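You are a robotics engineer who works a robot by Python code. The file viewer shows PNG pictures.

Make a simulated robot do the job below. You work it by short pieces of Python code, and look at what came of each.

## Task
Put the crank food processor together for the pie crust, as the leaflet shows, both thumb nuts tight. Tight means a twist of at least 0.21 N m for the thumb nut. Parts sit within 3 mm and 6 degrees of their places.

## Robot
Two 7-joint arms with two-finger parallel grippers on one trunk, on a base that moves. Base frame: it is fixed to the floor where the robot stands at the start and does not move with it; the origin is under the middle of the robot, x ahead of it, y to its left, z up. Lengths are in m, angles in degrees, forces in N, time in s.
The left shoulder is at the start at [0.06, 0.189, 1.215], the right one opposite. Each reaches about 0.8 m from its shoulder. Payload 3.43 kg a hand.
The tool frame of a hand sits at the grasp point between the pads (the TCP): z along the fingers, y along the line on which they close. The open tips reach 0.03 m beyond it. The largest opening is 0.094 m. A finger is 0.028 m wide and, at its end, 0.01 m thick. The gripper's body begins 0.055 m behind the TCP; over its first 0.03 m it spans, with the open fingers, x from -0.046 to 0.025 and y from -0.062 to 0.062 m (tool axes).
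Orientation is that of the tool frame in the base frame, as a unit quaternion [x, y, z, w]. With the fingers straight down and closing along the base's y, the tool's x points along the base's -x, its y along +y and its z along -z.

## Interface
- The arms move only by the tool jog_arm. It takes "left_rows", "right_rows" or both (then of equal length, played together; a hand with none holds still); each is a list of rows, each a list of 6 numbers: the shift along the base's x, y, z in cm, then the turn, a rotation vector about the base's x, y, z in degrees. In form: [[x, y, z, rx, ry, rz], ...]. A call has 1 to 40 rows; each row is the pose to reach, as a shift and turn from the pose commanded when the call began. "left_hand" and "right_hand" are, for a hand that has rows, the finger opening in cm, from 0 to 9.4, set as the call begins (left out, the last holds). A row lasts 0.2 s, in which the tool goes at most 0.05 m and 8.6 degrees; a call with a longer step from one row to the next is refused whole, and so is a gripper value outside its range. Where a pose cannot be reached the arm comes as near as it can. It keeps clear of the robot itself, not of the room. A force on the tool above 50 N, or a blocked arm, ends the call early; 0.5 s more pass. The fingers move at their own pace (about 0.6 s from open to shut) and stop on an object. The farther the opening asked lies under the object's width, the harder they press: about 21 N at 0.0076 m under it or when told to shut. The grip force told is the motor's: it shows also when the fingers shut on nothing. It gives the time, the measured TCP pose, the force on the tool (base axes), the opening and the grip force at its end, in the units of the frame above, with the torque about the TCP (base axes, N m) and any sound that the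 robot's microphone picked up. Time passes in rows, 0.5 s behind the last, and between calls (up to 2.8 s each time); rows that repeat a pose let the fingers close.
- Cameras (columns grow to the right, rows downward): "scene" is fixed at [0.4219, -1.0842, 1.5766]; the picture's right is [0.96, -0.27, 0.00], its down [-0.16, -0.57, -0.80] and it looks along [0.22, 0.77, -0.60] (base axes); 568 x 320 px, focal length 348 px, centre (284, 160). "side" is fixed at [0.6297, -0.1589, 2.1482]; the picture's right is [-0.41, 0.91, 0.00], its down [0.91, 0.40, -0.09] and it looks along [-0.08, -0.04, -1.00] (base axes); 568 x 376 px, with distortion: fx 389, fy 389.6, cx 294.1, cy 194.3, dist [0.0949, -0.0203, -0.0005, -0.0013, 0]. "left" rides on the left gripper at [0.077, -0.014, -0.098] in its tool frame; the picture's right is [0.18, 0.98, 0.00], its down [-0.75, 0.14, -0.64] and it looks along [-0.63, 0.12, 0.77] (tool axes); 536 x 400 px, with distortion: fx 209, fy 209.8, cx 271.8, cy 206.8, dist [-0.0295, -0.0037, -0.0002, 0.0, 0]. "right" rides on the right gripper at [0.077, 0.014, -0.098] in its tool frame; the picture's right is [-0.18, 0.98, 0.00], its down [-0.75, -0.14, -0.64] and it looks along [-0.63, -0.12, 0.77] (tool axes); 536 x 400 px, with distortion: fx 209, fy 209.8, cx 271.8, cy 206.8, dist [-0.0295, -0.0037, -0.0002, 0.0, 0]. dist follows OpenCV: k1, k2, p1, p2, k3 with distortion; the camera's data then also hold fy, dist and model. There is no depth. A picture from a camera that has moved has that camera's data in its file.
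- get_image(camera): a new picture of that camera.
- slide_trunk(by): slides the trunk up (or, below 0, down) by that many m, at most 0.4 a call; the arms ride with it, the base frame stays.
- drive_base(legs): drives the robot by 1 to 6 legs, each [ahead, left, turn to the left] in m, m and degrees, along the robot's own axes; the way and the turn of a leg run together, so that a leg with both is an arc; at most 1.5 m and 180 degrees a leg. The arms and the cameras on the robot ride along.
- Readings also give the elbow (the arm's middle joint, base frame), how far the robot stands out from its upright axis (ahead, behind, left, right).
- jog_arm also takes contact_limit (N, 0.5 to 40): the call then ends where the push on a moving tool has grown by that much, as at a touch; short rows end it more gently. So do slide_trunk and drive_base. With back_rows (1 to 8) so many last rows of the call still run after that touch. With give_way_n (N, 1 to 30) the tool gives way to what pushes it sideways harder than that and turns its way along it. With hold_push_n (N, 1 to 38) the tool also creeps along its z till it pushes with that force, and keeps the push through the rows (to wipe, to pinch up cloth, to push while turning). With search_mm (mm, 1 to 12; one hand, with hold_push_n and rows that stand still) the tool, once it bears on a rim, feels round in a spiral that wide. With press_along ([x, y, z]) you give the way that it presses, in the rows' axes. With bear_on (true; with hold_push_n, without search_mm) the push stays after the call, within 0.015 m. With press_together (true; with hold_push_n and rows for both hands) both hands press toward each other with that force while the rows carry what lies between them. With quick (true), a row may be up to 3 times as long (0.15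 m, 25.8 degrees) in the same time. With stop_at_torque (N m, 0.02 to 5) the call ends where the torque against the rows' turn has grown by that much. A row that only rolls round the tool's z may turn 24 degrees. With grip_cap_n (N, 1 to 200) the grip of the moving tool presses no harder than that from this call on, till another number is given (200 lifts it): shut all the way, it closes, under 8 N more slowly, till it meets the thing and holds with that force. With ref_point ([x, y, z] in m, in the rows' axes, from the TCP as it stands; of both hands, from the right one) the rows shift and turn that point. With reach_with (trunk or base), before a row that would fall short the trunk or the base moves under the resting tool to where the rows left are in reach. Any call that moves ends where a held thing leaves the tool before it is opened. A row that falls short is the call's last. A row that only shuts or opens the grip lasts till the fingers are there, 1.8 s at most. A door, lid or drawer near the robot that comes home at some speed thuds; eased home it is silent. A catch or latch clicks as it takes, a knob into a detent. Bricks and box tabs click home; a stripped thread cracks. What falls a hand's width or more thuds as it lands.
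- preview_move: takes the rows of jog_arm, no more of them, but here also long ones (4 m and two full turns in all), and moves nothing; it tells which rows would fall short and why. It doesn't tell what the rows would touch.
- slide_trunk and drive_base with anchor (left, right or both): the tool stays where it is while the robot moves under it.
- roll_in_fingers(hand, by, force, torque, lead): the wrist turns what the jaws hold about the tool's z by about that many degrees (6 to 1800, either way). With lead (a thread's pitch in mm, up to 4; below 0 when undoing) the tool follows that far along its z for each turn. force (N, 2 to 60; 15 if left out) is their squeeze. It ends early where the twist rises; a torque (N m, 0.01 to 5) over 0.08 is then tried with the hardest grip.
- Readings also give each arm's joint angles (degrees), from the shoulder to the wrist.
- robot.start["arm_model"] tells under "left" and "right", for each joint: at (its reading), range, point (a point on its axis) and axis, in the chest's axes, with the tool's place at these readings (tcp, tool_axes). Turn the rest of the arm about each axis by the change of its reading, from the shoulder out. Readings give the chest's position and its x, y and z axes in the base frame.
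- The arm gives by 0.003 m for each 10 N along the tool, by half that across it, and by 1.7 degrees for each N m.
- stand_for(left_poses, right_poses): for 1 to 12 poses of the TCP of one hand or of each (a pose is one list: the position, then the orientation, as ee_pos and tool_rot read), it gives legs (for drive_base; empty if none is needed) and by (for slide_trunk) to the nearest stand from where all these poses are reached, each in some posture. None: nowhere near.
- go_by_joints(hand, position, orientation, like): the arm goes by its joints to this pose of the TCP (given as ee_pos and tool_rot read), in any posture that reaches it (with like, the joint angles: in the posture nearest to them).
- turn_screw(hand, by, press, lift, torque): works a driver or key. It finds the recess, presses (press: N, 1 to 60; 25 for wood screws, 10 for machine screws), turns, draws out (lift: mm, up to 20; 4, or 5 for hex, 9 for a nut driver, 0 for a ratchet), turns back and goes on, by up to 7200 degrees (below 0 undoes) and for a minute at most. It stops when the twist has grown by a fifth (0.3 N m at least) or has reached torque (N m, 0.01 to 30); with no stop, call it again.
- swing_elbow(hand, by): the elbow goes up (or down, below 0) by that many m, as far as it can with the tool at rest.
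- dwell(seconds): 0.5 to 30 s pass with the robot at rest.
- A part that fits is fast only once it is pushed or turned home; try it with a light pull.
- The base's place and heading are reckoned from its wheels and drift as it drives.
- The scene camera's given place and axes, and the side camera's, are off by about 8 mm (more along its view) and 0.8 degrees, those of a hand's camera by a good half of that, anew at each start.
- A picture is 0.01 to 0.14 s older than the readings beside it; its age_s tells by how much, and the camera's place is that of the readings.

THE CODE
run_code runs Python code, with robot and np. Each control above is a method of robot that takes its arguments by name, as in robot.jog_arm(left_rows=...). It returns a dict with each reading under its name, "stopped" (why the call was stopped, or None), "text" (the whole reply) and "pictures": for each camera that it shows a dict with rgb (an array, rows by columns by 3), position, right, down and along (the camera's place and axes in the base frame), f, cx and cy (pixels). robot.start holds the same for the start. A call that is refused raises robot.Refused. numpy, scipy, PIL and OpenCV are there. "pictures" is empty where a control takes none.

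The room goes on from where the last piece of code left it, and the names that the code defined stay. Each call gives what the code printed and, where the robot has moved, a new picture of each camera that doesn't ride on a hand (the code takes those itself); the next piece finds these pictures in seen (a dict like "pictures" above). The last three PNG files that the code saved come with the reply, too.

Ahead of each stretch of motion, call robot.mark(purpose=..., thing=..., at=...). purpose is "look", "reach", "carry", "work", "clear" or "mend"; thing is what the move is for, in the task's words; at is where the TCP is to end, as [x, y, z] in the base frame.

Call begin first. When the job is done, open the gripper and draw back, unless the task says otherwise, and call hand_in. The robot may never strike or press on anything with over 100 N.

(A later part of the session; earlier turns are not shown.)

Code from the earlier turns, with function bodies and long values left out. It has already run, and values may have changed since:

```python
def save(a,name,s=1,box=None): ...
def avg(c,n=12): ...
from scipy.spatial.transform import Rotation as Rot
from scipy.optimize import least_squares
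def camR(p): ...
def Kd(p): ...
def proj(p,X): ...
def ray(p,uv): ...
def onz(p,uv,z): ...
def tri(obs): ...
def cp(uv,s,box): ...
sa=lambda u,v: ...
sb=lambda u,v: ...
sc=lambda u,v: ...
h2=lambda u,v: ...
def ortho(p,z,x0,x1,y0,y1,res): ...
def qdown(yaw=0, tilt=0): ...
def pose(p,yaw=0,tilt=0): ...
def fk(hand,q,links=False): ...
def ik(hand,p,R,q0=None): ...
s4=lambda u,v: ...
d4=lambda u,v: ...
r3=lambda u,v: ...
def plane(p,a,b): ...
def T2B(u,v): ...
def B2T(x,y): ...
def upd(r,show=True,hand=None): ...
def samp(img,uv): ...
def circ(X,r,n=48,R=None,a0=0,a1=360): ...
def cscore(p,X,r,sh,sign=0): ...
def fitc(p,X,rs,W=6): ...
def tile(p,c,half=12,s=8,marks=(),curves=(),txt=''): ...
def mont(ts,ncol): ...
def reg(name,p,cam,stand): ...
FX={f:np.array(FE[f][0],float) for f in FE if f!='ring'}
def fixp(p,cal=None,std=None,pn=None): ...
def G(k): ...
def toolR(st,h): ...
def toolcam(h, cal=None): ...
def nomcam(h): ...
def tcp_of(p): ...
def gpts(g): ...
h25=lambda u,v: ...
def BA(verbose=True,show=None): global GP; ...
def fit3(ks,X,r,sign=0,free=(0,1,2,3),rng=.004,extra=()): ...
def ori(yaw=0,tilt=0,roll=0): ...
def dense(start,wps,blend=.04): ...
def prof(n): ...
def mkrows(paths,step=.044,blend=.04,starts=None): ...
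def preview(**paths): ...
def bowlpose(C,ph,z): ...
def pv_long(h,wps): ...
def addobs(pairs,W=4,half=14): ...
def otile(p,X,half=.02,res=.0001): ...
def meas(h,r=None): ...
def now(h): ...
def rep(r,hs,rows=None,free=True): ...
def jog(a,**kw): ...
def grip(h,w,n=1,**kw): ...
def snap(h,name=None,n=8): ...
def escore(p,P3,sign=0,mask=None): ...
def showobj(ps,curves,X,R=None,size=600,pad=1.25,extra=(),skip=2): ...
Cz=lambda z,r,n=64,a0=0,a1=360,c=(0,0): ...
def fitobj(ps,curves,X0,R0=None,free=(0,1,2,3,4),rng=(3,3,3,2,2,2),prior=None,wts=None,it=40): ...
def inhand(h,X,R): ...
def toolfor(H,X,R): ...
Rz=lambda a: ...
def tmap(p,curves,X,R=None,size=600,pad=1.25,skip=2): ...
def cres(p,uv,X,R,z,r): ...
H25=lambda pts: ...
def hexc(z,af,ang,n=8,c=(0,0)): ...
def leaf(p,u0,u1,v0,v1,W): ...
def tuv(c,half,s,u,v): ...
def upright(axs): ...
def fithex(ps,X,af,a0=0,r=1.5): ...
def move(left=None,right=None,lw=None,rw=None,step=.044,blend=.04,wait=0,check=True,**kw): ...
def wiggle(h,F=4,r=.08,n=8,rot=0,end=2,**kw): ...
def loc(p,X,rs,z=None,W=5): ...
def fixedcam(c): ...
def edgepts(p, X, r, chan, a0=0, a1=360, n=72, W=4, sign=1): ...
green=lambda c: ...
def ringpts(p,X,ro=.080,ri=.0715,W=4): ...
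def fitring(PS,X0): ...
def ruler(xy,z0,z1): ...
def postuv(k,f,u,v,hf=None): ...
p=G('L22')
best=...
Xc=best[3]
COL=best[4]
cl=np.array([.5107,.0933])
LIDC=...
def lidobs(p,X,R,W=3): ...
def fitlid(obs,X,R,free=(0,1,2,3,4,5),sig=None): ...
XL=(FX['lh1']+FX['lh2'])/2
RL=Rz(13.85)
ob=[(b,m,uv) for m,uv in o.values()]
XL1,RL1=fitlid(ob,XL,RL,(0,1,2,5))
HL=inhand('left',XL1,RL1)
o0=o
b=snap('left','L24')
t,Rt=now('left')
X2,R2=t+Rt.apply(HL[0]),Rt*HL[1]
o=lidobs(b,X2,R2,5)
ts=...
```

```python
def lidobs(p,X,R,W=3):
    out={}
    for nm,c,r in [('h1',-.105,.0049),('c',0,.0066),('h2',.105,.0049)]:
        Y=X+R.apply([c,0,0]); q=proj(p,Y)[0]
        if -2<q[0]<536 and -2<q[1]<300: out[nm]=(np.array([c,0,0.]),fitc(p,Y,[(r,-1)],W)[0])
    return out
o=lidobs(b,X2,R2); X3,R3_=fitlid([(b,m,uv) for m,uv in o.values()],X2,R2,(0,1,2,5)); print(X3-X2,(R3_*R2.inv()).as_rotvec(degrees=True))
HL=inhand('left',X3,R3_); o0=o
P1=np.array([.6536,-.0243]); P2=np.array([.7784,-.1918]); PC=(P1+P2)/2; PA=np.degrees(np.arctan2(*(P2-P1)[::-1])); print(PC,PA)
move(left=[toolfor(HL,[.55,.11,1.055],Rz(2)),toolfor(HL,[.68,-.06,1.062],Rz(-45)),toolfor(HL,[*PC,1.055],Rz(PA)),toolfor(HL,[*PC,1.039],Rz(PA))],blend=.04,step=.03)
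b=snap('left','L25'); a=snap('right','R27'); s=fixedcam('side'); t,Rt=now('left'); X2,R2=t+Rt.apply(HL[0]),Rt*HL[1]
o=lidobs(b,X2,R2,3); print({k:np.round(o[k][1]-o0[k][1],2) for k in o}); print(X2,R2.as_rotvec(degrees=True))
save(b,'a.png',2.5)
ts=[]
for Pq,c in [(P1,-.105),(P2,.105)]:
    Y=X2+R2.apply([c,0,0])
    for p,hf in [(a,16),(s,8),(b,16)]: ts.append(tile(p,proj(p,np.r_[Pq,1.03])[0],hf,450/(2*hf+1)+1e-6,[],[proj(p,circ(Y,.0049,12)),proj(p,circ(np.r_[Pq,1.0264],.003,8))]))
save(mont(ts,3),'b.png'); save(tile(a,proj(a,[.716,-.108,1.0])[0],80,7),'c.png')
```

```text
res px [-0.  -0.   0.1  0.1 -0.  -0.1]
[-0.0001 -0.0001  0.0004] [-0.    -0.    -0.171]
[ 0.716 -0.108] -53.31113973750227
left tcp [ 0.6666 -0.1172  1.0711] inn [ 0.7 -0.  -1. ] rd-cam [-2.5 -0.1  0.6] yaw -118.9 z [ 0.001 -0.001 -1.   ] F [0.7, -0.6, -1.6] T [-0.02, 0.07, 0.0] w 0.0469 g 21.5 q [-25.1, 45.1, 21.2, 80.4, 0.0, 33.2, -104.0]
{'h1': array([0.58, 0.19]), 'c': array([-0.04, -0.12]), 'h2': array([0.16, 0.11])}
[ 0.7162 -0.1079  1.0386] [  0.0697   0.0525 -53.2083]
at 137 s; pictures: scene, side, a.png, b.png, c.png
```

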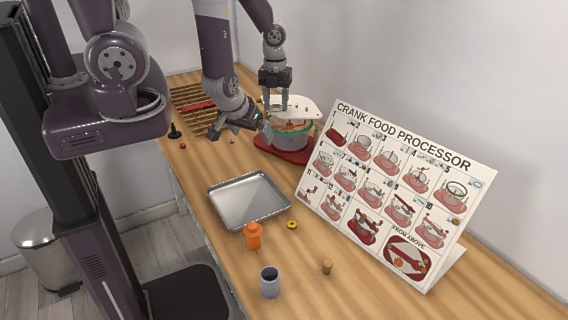

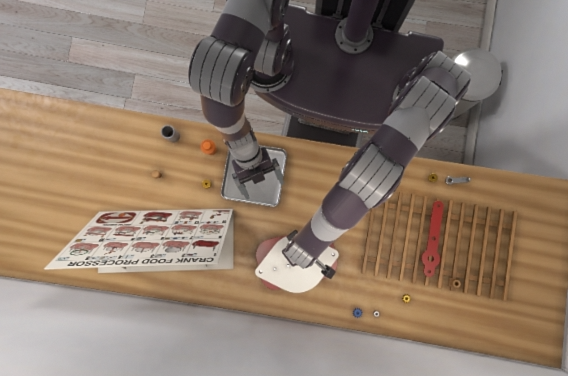

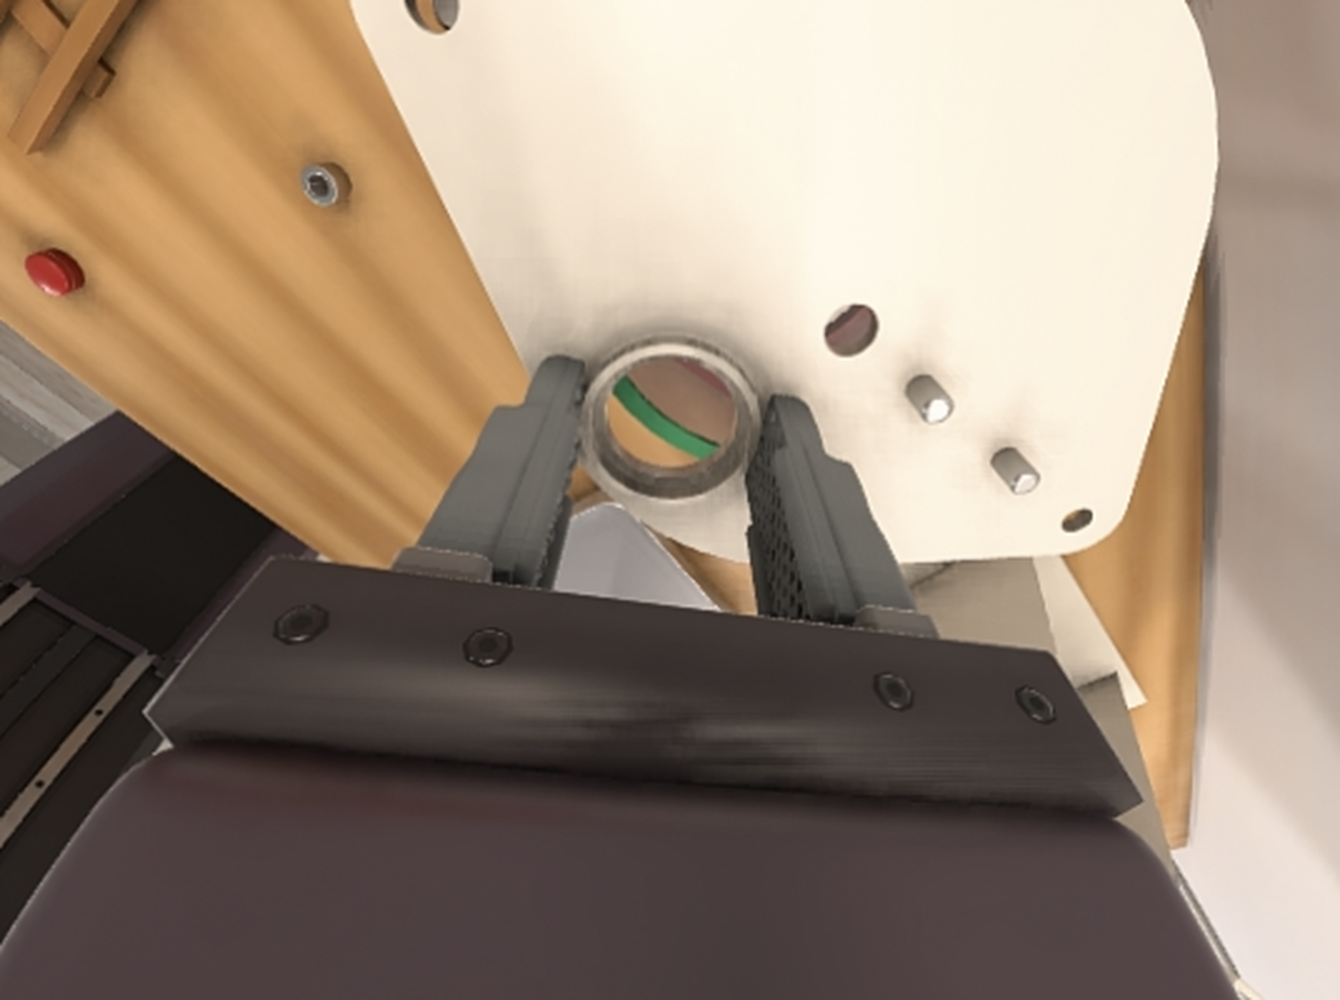

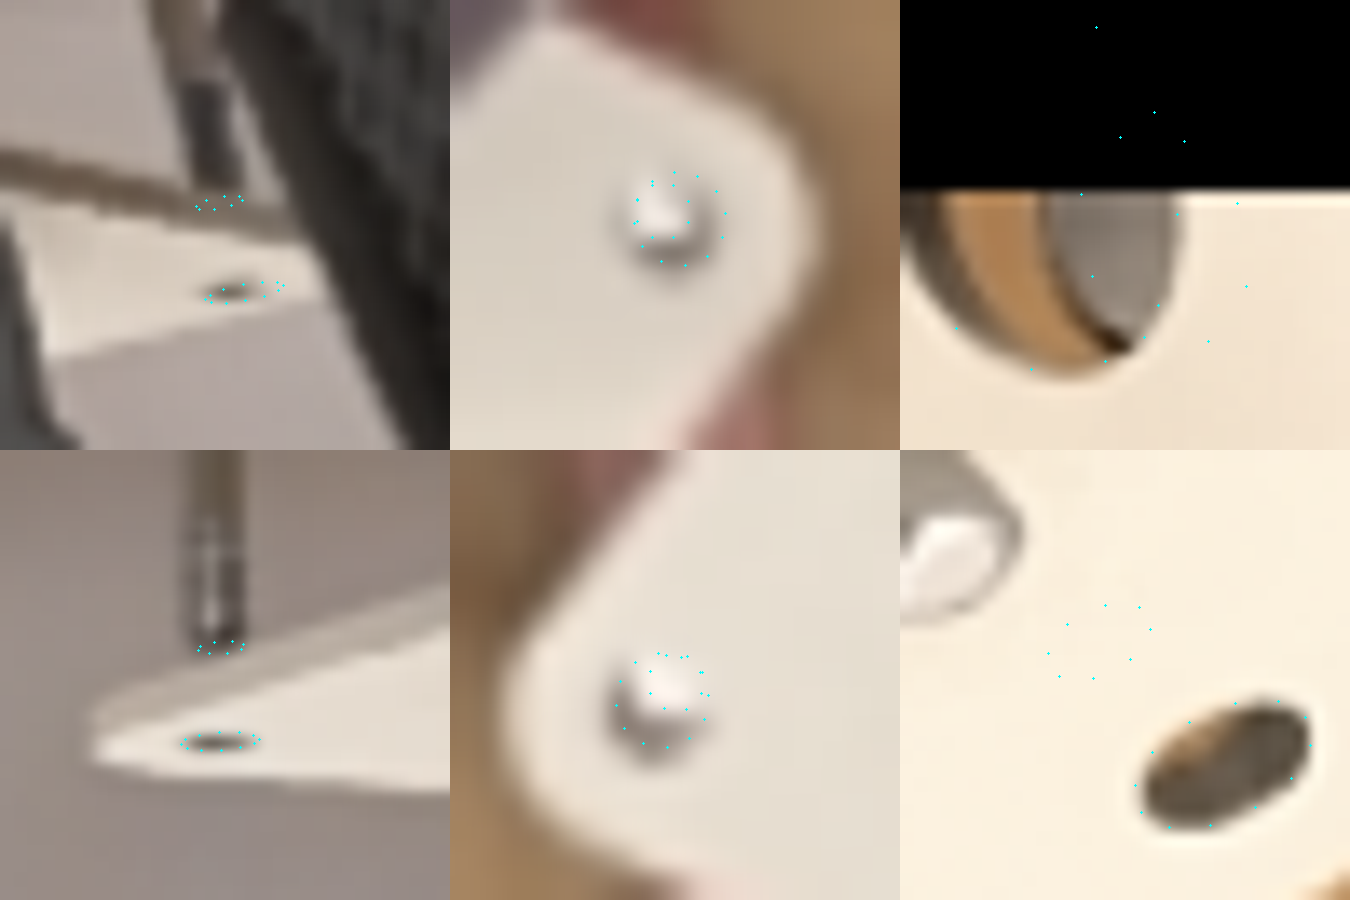

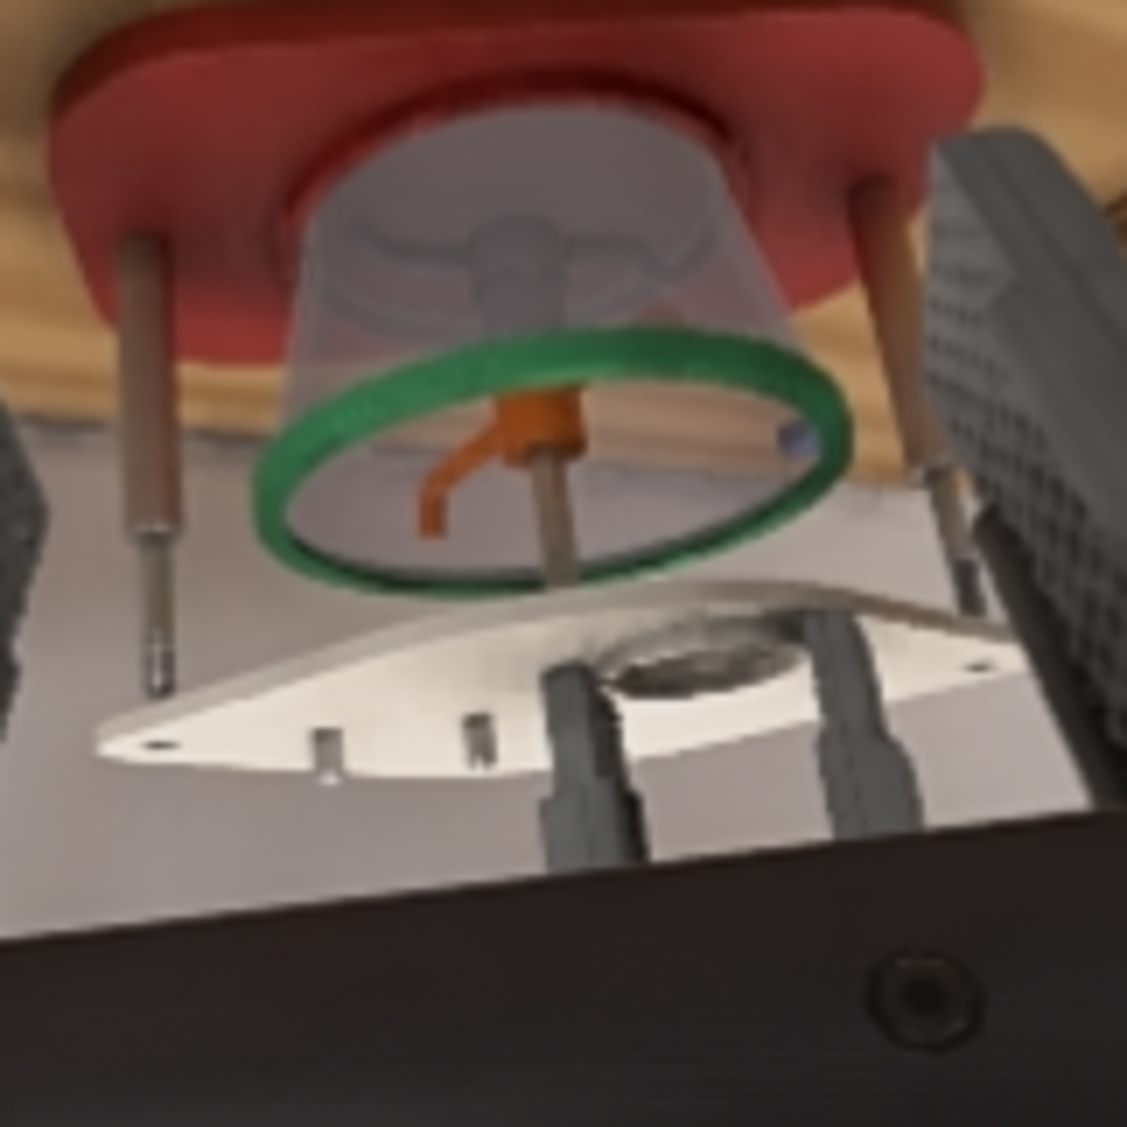

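```python
t,Rt=now('left'); d=np.array([-.0009,.0002,0])
move(left=[(t+d+[0,0,-.004],Rt),(t+d+[0,0,-.054],Rt)],step=.004,contact_limit=3,blend=.001)
b=snap('left','L26'); a=snap('right','R28'); t,Rt=now('left'); X2,R2=t+Rt.apply(HL[0]),Rt*HL[1]
o=lidobs(b,X2,R2,3); print({k:np.round(o[k][1]-o0[k][1],2) for k in o}); print(X2,R2.as_rotvec(degrees=True))
save(b,'a.png',2); save(tile(a,proj(a,[.716,-.108,1.0])[0],80,7),'c.png')
```

```text
left tcp [ 0.6663 -0.1174  1.0482] inn None rd-cam [ 0.9 -1.6  2. ] yaw -118.9 z [-0.     0.001 -1.   ] F [-0.8, -0.1, -1.5] T [-0.01, 0.07, -0.04] w 0.0469 g 20.8 q [-25.2, 48.2, 21.9, 78.7, 0.0, 31.2, -104.1]
STOPPED: stopped in row 9 (left hand): the force on the tool changed by as much as was asked; the commanded pose now lies on the row's line, as far along as the tool got
{'h1': array([0.78, 1.19]), 'c': array([-0.14, -0.32]), 'h2': array([0.66, 0.21])}
[ 0.7158 -0.1081  1.0157] [  0.1627   0.1981 -53.2829]
at 139 s; pictures: scene, side, a.png, c.png
```

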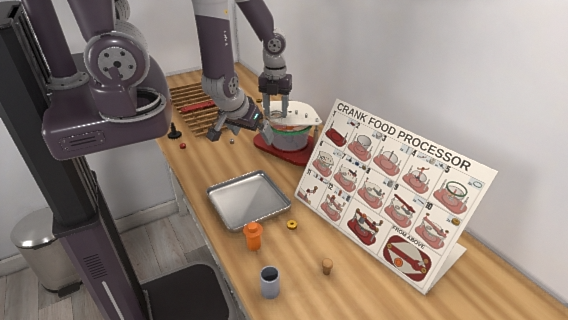

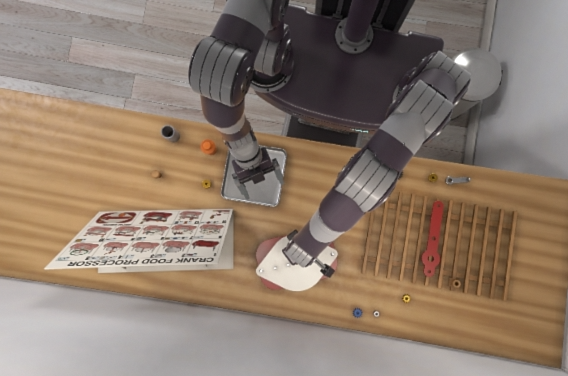

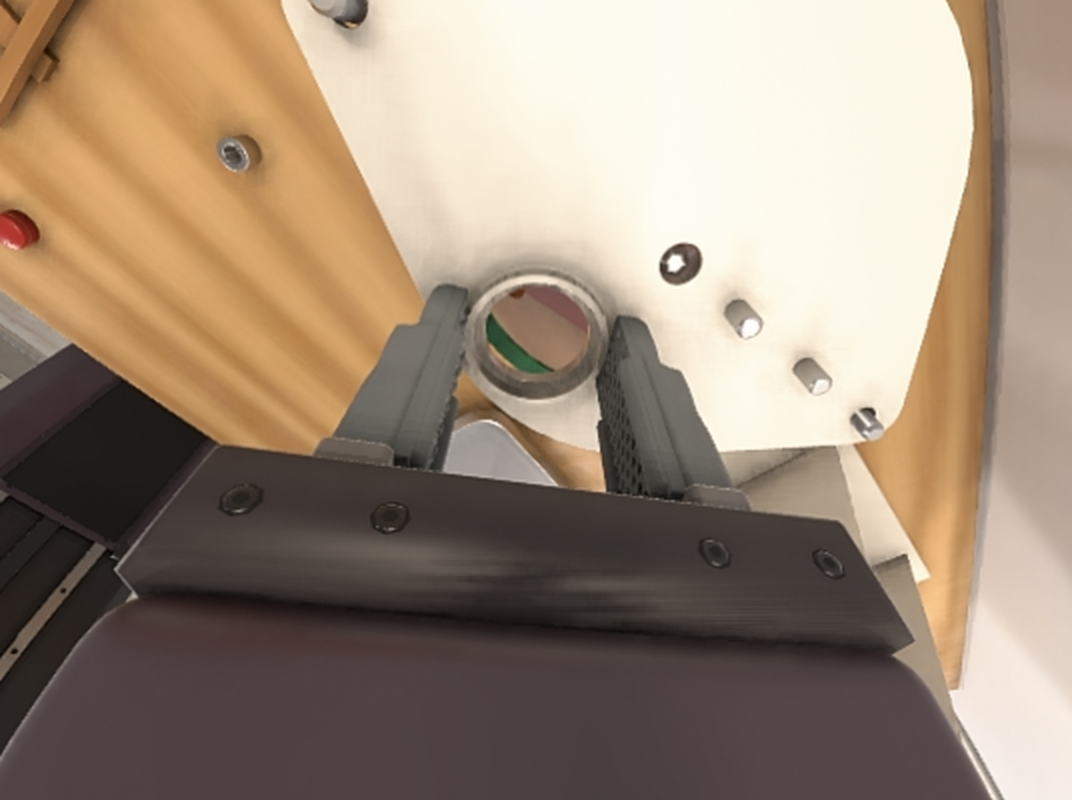

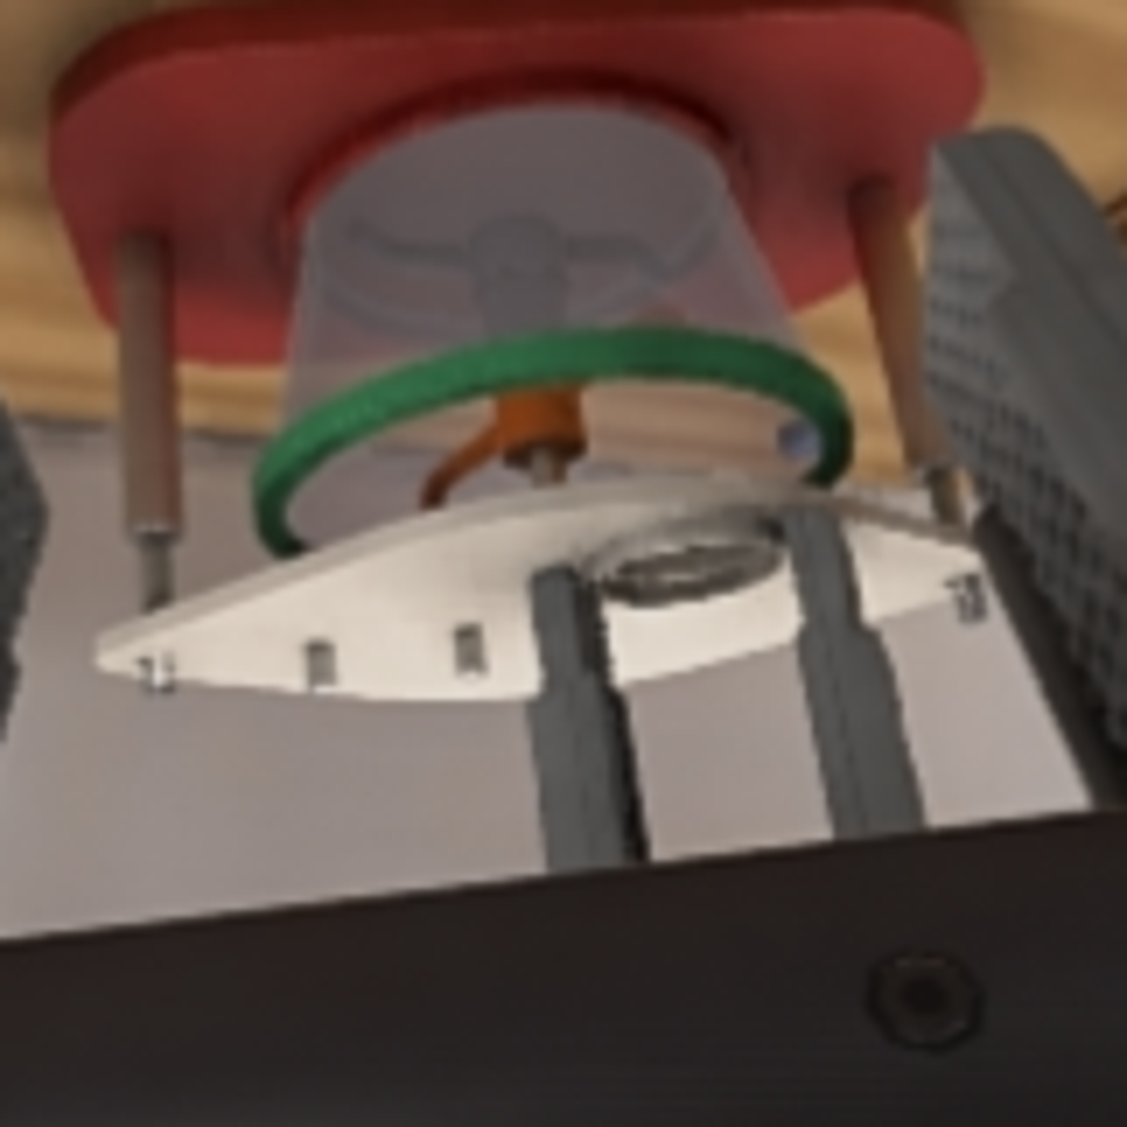

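```python
print(onz(b,h2(675,263),1.011)-X2)
save(tile(b,h2(681,262),22,14),'b.png')
t,Rt=now('left'); d=np.array([-.0002,-.0004,0])
move(left=[(t+d+[0,0,-.003],Rt),(t+d*.5+[0,0,-.031],Rt)],step=.004,contact_limit=6,blend=.001)
b=snap('left','L27'); a=snap('right','R29'); t,Rt=now('left'); X2,R2=t+Rt.apply(HL[0]),Rt*HL[1]
print(X2,R2.as_rotvec(degrees=True))
save(b,'a.png',2); save(tile(a,proj(a,[.716,-.108,1.0])[0],80,7),'c.png')
```

```text
[-0.0008 -0.0008 -0.0047]
left tcp [ 0.6662 -0.1179  1.0221] inn None rd-cam [-0.7 -0.5  1.4] yaw -118.9 z [ 0.003  0.002 -1.   ] F [-2.0, -0.1, 0.7] T [-0.07, 0.02, -0.09] w 0.0469 g 21.3 q [-25.2, 51.8, 22.5, 76.5, -0.1, 29.0, -104.0]
STOPPED: stopped in row 9 (left hand): the force on the tool changed by as much as was asked; the commanded pose now lies on the row's line, as far along as the tool got
[ 0.7158 -0.1085  0.9897] [  0.259    0.0609 -53.2825]
at 142 s; pictures: scene, side, b.png, a.png, c.png
```

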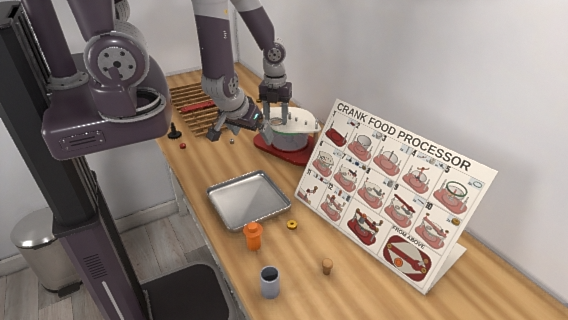

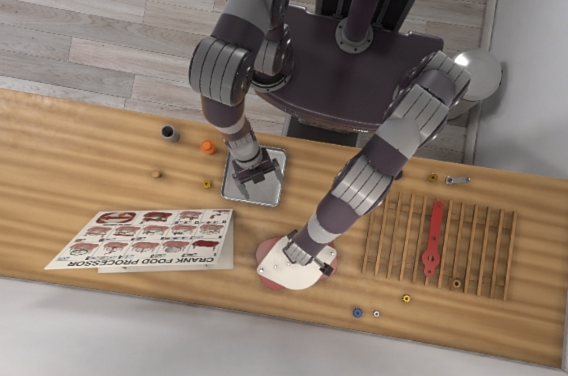

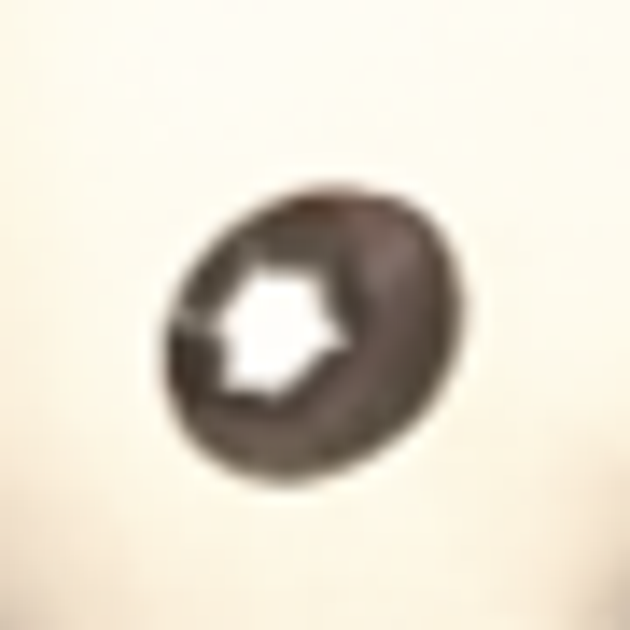

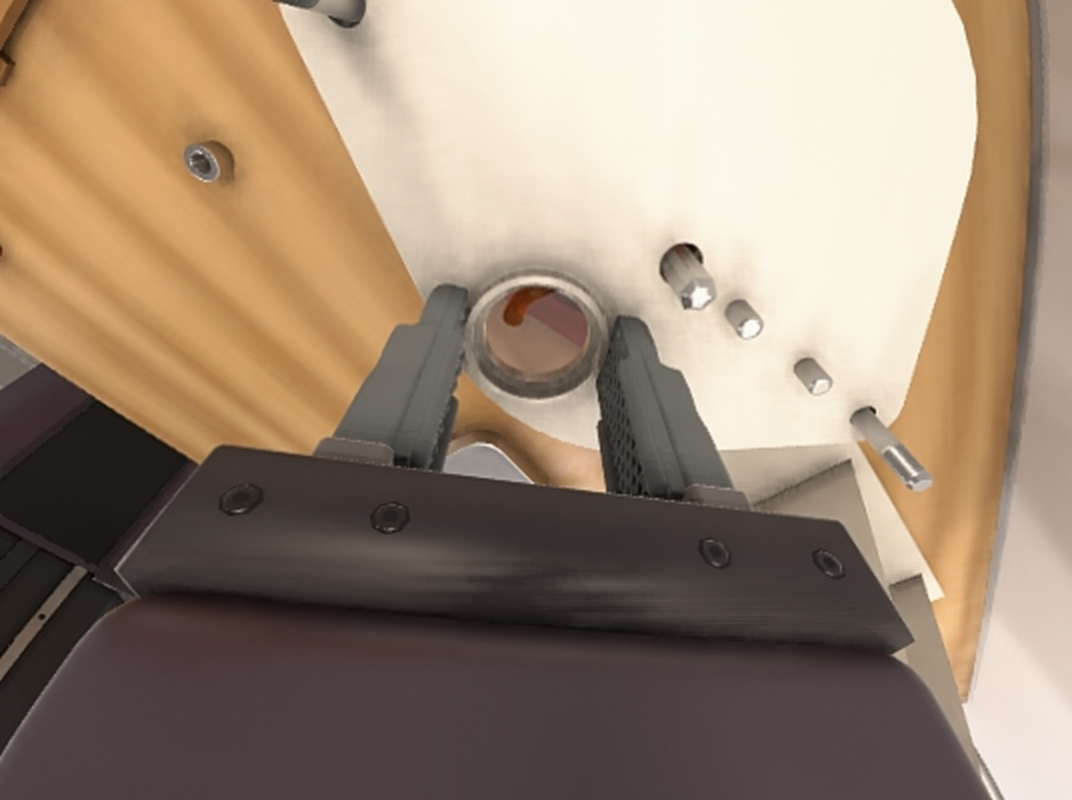

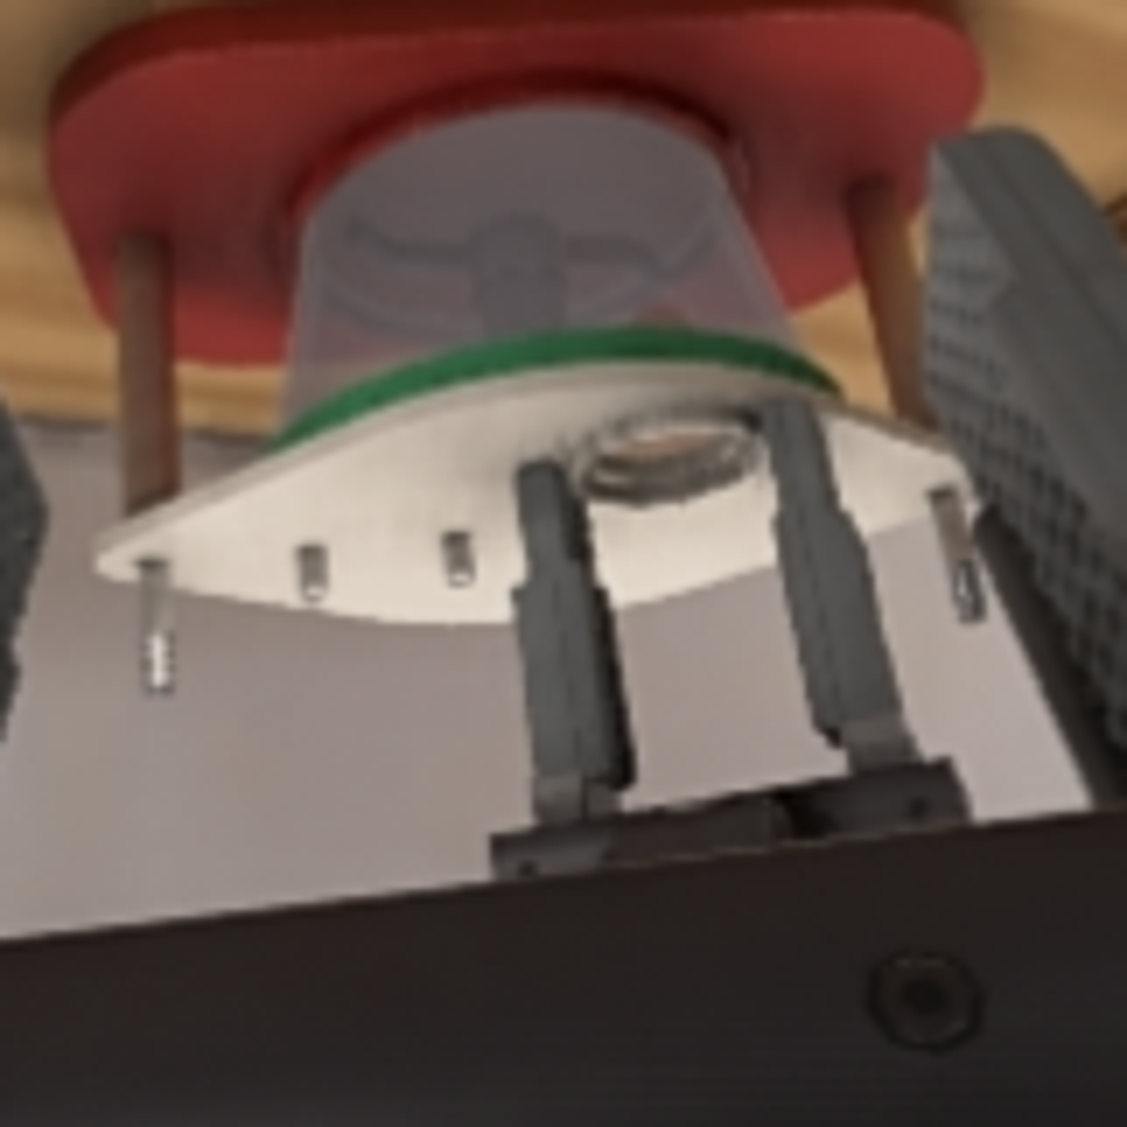

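```python
t,Rt=now('left'); y=FX['ygear']
robot.mark(purpose='clear',thing='lid',at=[float(t[0]),float(t[1]),1.085])
move(left=[([t[0],t[1],1.085],Rt)],lw=5.6,wait=1,step=.04)
b=snap('left','L28'); a=snap('right','R30')
robot.mark(purpose='reach',thing='yellow gear',at=[float(y[0]),float(y[1]),.913])
move(left=[([.675,.05,1.085],ori(-60)),([y[0]-.003,y[1]-.02,1.02],ori(-5)),([y[0],y[1],.945],ori(0))],lw=4.2,blend=.06)
save(b,'b.png',2.5); b=snap('left','L29'); save(b,'a.png',2)
Xy,ay=fithex([b],y,.010,a0=0); print(Xy,ay)
save(mont([otile(b,Xy,.018,.00005),otile(G('L28'),[*PC,1.008],.012,.0000333)],2),'c.png')
```

```text
left tcp [ 0.6656 -0.1175  1.0851] inn [-1.4  0.9  0.3] rd-cam [-0.2 -1.6  2.1] yaw -118.9 z [ 0.003  0.002 -1.   ] F [-1.1, -0.1, 0.5] T [-0.01, 0.02, 0.02] w 0.0563 g 0.0 q [-25.2, 42.9, 21.2, 81.4, -0.1, 34.3, -104.0]
left tcp [0.6897 0.2584 0.9445] inn [ 0.2  0.3 -1.2] rd-cam [-0.2 -0.2  1. ] yaw 0.0 z [ 0.001  0.001 -1.   ] F [0.2, -1.2, -0.5] T [0.0, -0.01, 0.06] w 0.0422 g 0.0 q [19.1, 81.6, 10.2, 44.8, -0.2, 43.1, -29.2]
[0.6892 0.259  0.8861] 2.421063232896217
at 148 s; pictures: scene, side, b.png, a.png, c.png
```

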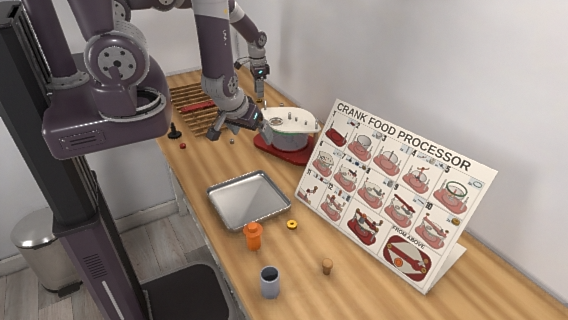

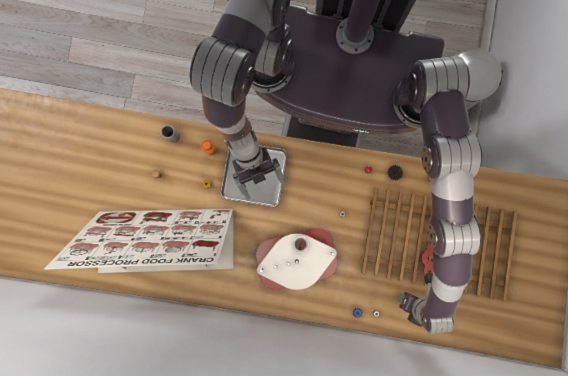

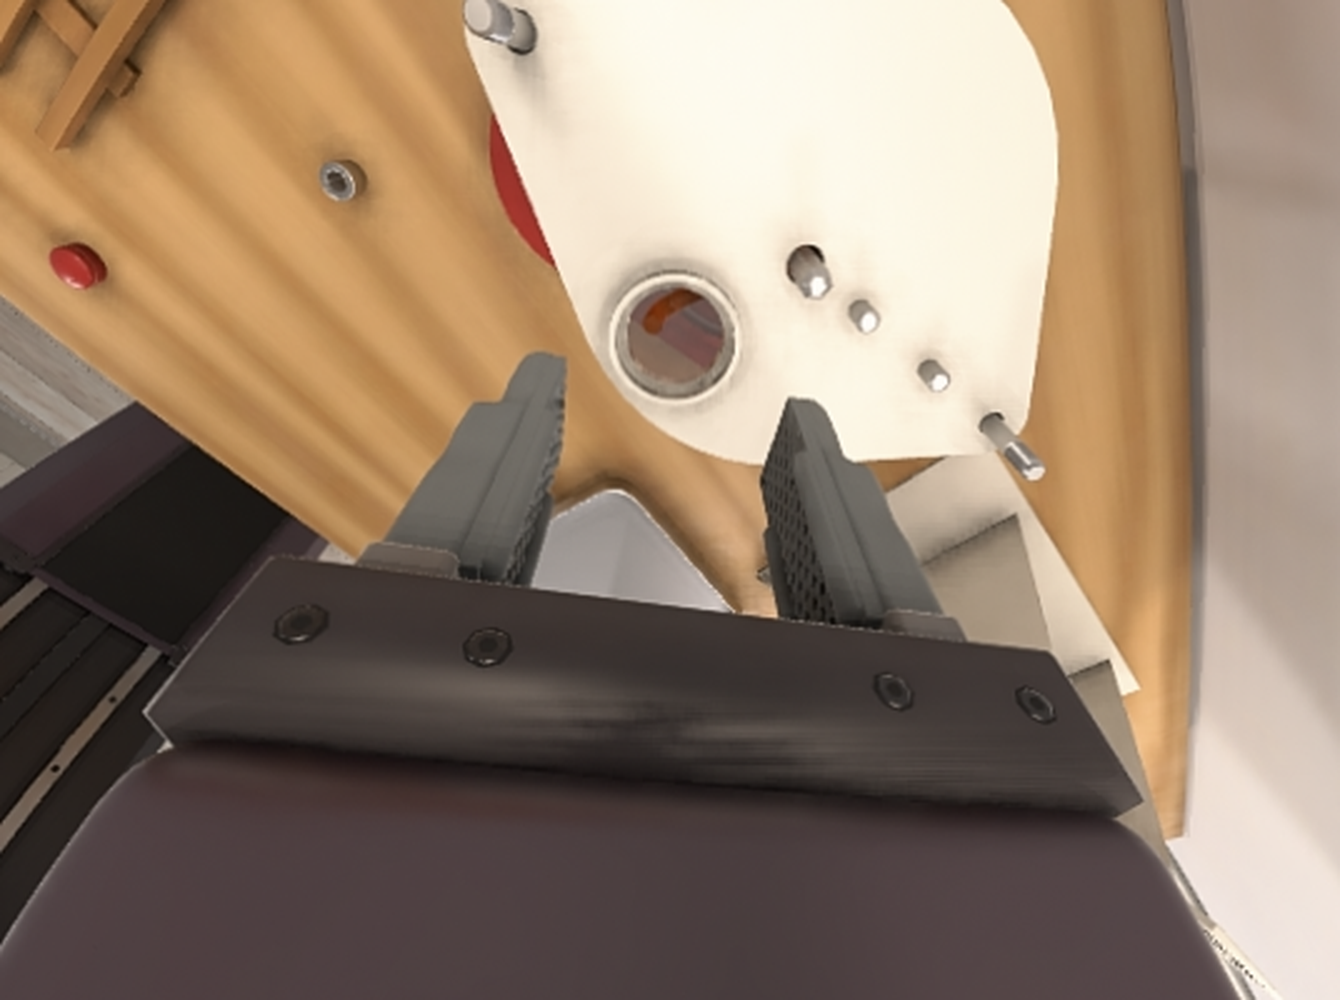

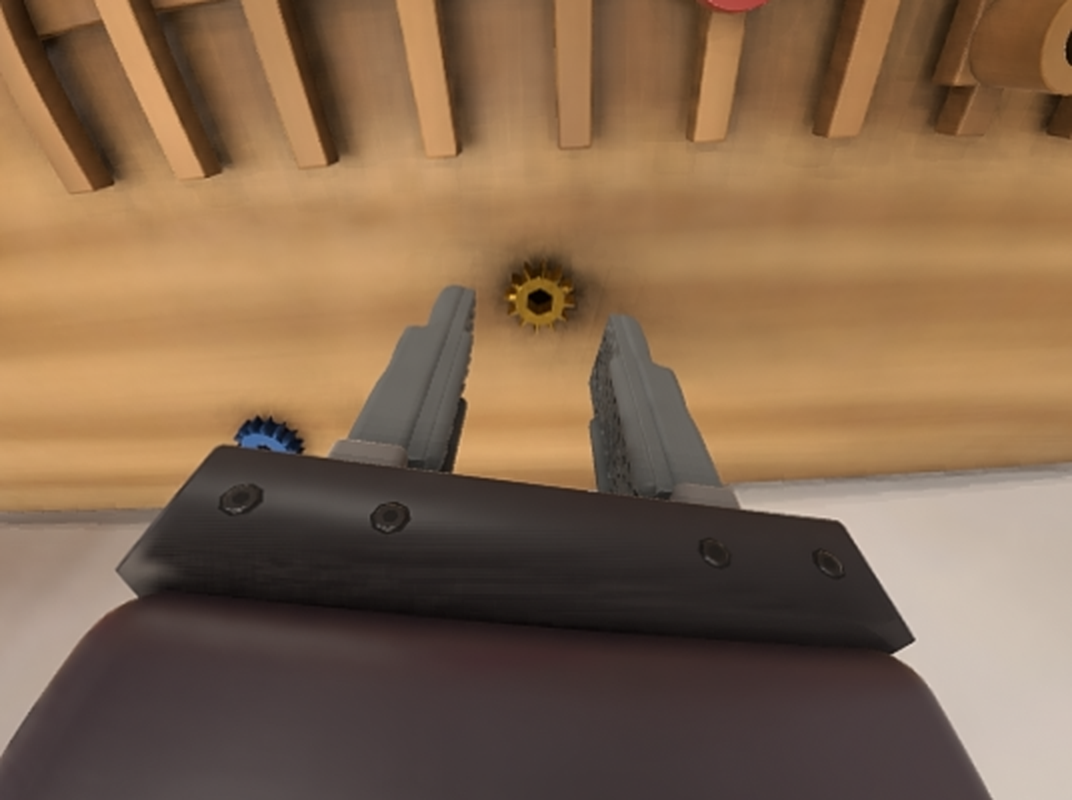

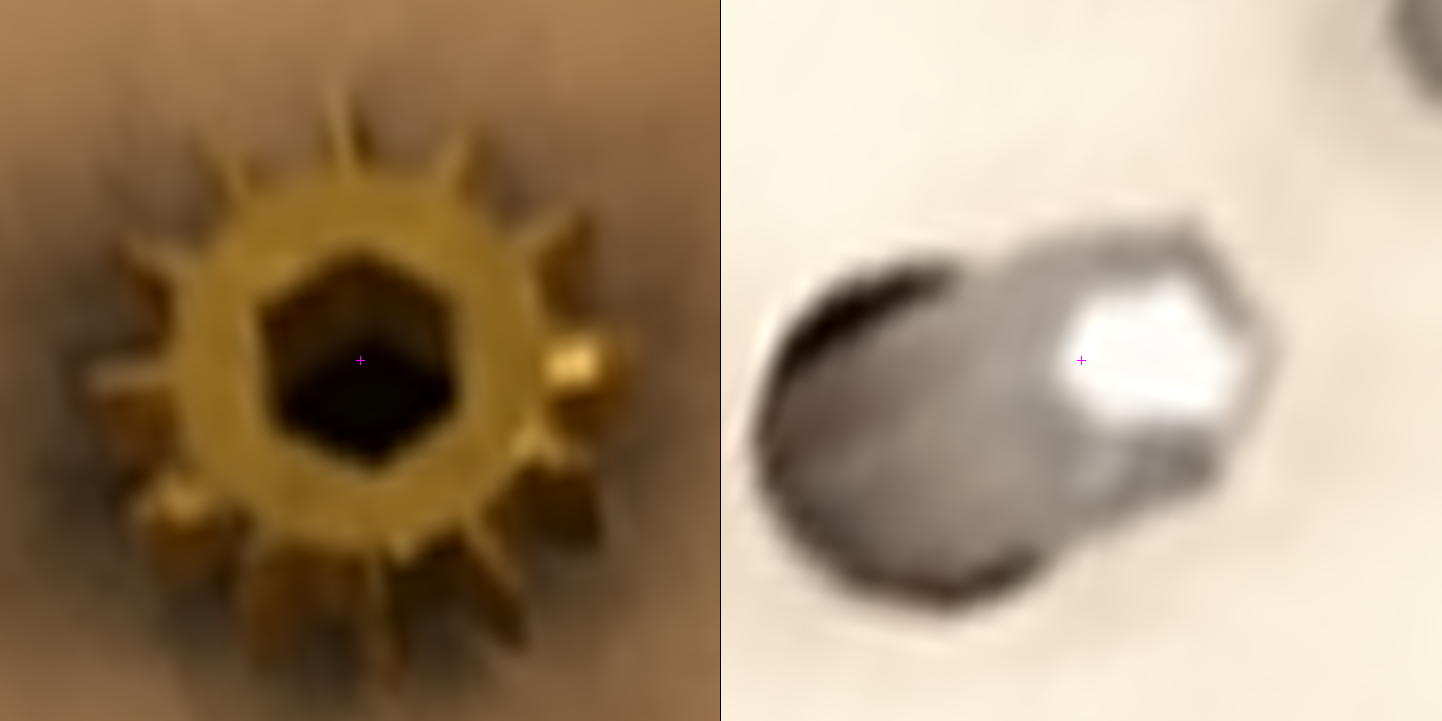

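```python
move(left=[([Xy[0],Xy[1],.913],ori(-12))],step=.02)
grip('left',0)
b=snap('left','L30'); Xy2,ay2=fithex([b],Xy,.010,a0=3); print(Xy2,ay2); HY=inhand('left',Xy2,Rz(ay2))
t1=otile(b,Xy2,.018,.00006)
p=G('L28'); STOP=onz(p,h25(818,283),1.011); print('shaft',STOP,'p2',onz(p,h25(1034,471),1.0264),'p1',onz(p,h25(482,14),1.0264))
robot.mark(purpose='carry',thing='yellow gear',at=[.716,-.108,1.024])
t,Rt=now('left')
move(left=[([t[0],t[1]-.01,1.0],Rt),([.705,.06,1.085],ori(-28)),toolfor(HY,[.7155,-.1085,1.058],Rz(-25)),toolfor(HY,[.7155,-.1085,1.05],Rz(-25))],blend=.06)
b=snap('left','L31'); a=snap('right','R31'); t,Rt=now('left'); Xh=t+Rt.apply(HY[0])
save(mont([t1,tile(b,proj(b,[.7155,-.1085,1.025])[0],37,8)],2),'a.png'); save(b,'b.png',2)
```

```text
left tcp [0.6894 0.2589 0.9132] inn [ 0.5 -0.2  0.5] rd-cam [-1.8 -1.6  1.4] yaw -12.1 z [ 0.    -0.002 -1.   ] F [-0.3, 0.4, -0.2] T [0.01, 0.01, -0.02] w 0.0422 g 0.0 q [19.4, 89.1, 7.7, 38.8, 0.5, 44.4, -42.1]
left tcp [0.6891 0.2586 0.9135] inn [-0.6 -0.8  0.6] rd-cam [-0.5 -1.5  2.5] yaw -12.1 z [ 0.001 -0.001 -1.   ] F [0.27, 0.28, 0.3] T [-0.02, 0.02, 0.01] w 0.0254 g 20.6 q [19.2, 88.7, 8.1, 39.3, 0.0, 43.7, -41.7]
[0.6895 0.2586 0.8861] 3.383218916095505
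shaft [ 0.7158 -0.1083  1.011 ] p2 [ 0.7776 -0.1907  1.0264] p1 [ 0.6539 -0.0242  1.0264]
left tcp [ 0.7154 -0.1083  1.0777] inn [ 0.5 -0.2  0.8] rd-cam [-1.1 -0.6  0.8] yaw -40.4 z [ 0.002 -0.001 -1.   ] F [0.0, 0.1, 0.1] T [-0.01, -0.02, 0.0] w 0.0254 g 21.0 q [-22.7, 51.7, 18.1, 67.7, -0.1, 42.1, -27.8]
at 154 s; pictures: scene, side, a.png, b.png
```

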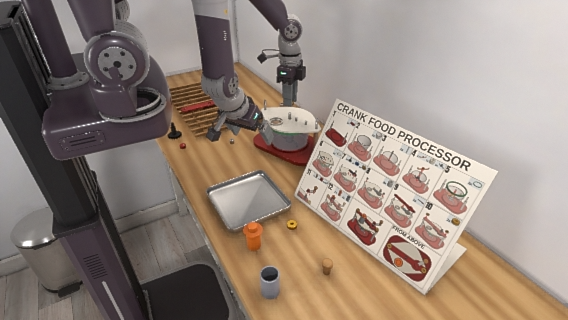

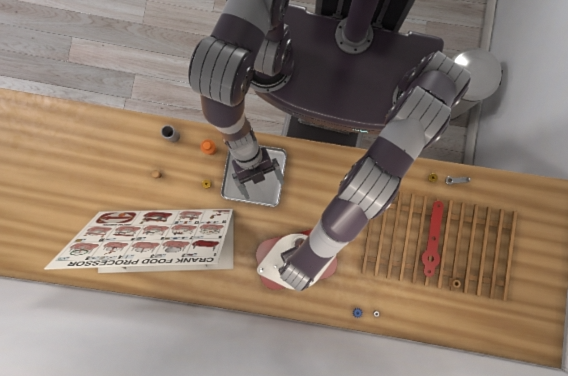

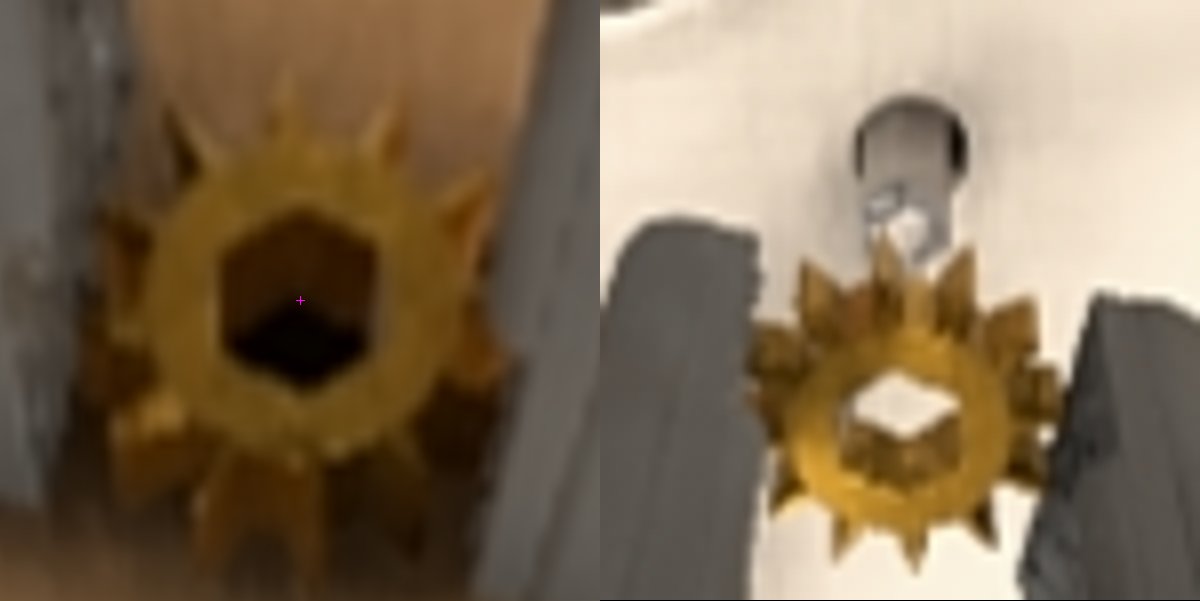

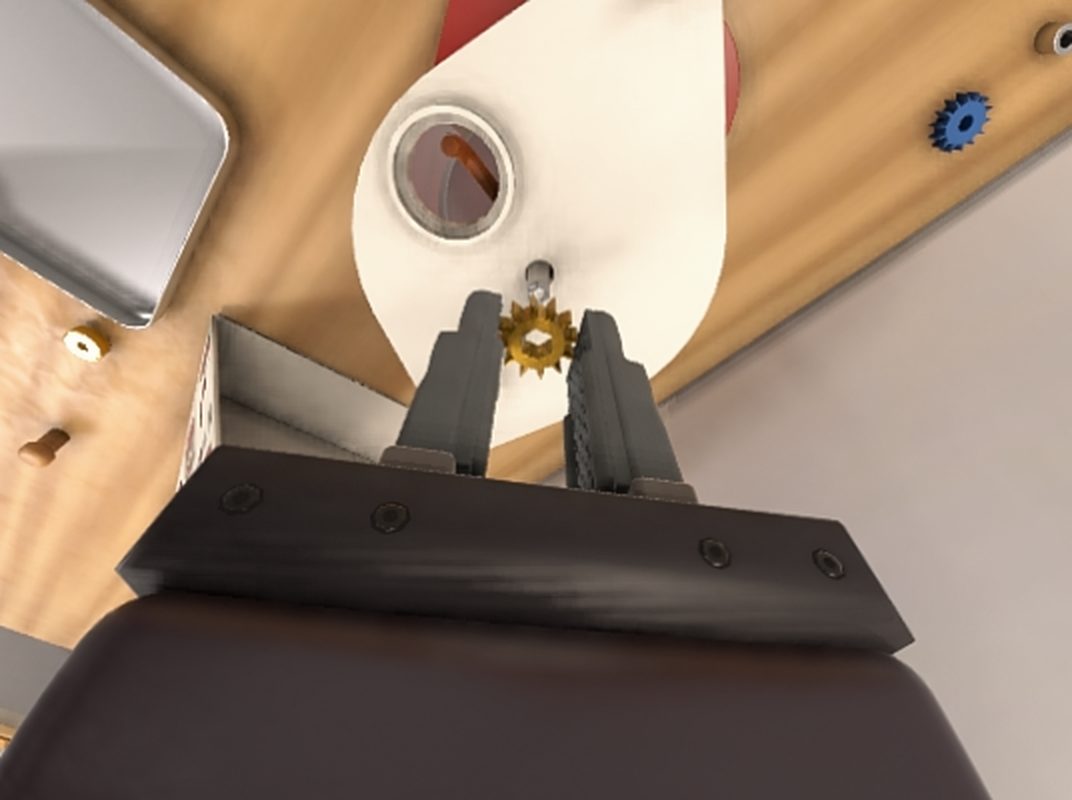

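```python
c=proj(b,[.7155,-.1085,1.025])[0]
hw=onz(b,tuv(c,37,8,300,427),Xh[2]); st_=onz(b,tuv(c,37,8,304,229),1.011); print(Xh,hw,st_,'lid hole',onz(b,tuv(c,37,8,311,150),.9885))
d=st_-hw; d[2]=0; p1=t+d; off=t[2]-Xh[2]
move(left=[([p1[0],p1[1],1.024+off],Rt)],step=.02)
move(left=[([p1[0],p1[1],.992+off],Rt)],step=.005,contact_limit=5)
t,Rt=now('left'); print('gear top',t+Rt.apply(HY[0]))
b=snap('left','L32'); a=snap('right'); save(mont([tile(b,[272,180],50,6),tile(a,proj(a,[.715,-.109,1.0])[0],25,12)],2),'a.png')
```

```text
[ 0.7157 -0.1085  1.0503] [ 0.715  -0.1082  1.0503] [ 0.7149 -0.1082  1.011 ] lid hole [ 0.7156 -0.108   0.9885]
left tcp [ 0.7154 -0.1085  1.051 ] inn [ 0.3 -0.4 -0.9] rd-cam [-0.7 -1.7  2.5] yaw -40.3 z [ 0.003 -0.    -1.   ] F [0.8, 0.4, 0.0] T [0.01, -0.02, 0.0] w 0.0254 g 21.1 q [-22.8, 55.2, 18.7, 65.8, -0.1, 39.8, -27.8]
left tcp [ 0.715  -0.1085  1.0248] inn None rd-cam [-1.  -1.1  1.4] yaw -40.3 z [ 0.004  0.002 -1.   ] F [-0.3, -0.1, 0.5] T [0.02, -0.01, -0.01] w 0.0254 g 20.4 q [-22.7, 58.6, 19.1, 63.8, -0.1, 38.0, -27.8]
STOPPED: stopped in row 8 (left hand): the force on the tool changed by as much as was asked; the commanded pose now lies on the row's line, as far along as the tool got
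gear top [ 0.7154 -0.1087  0.9974]
at 157 s; pictures: scene, side, a.png
```

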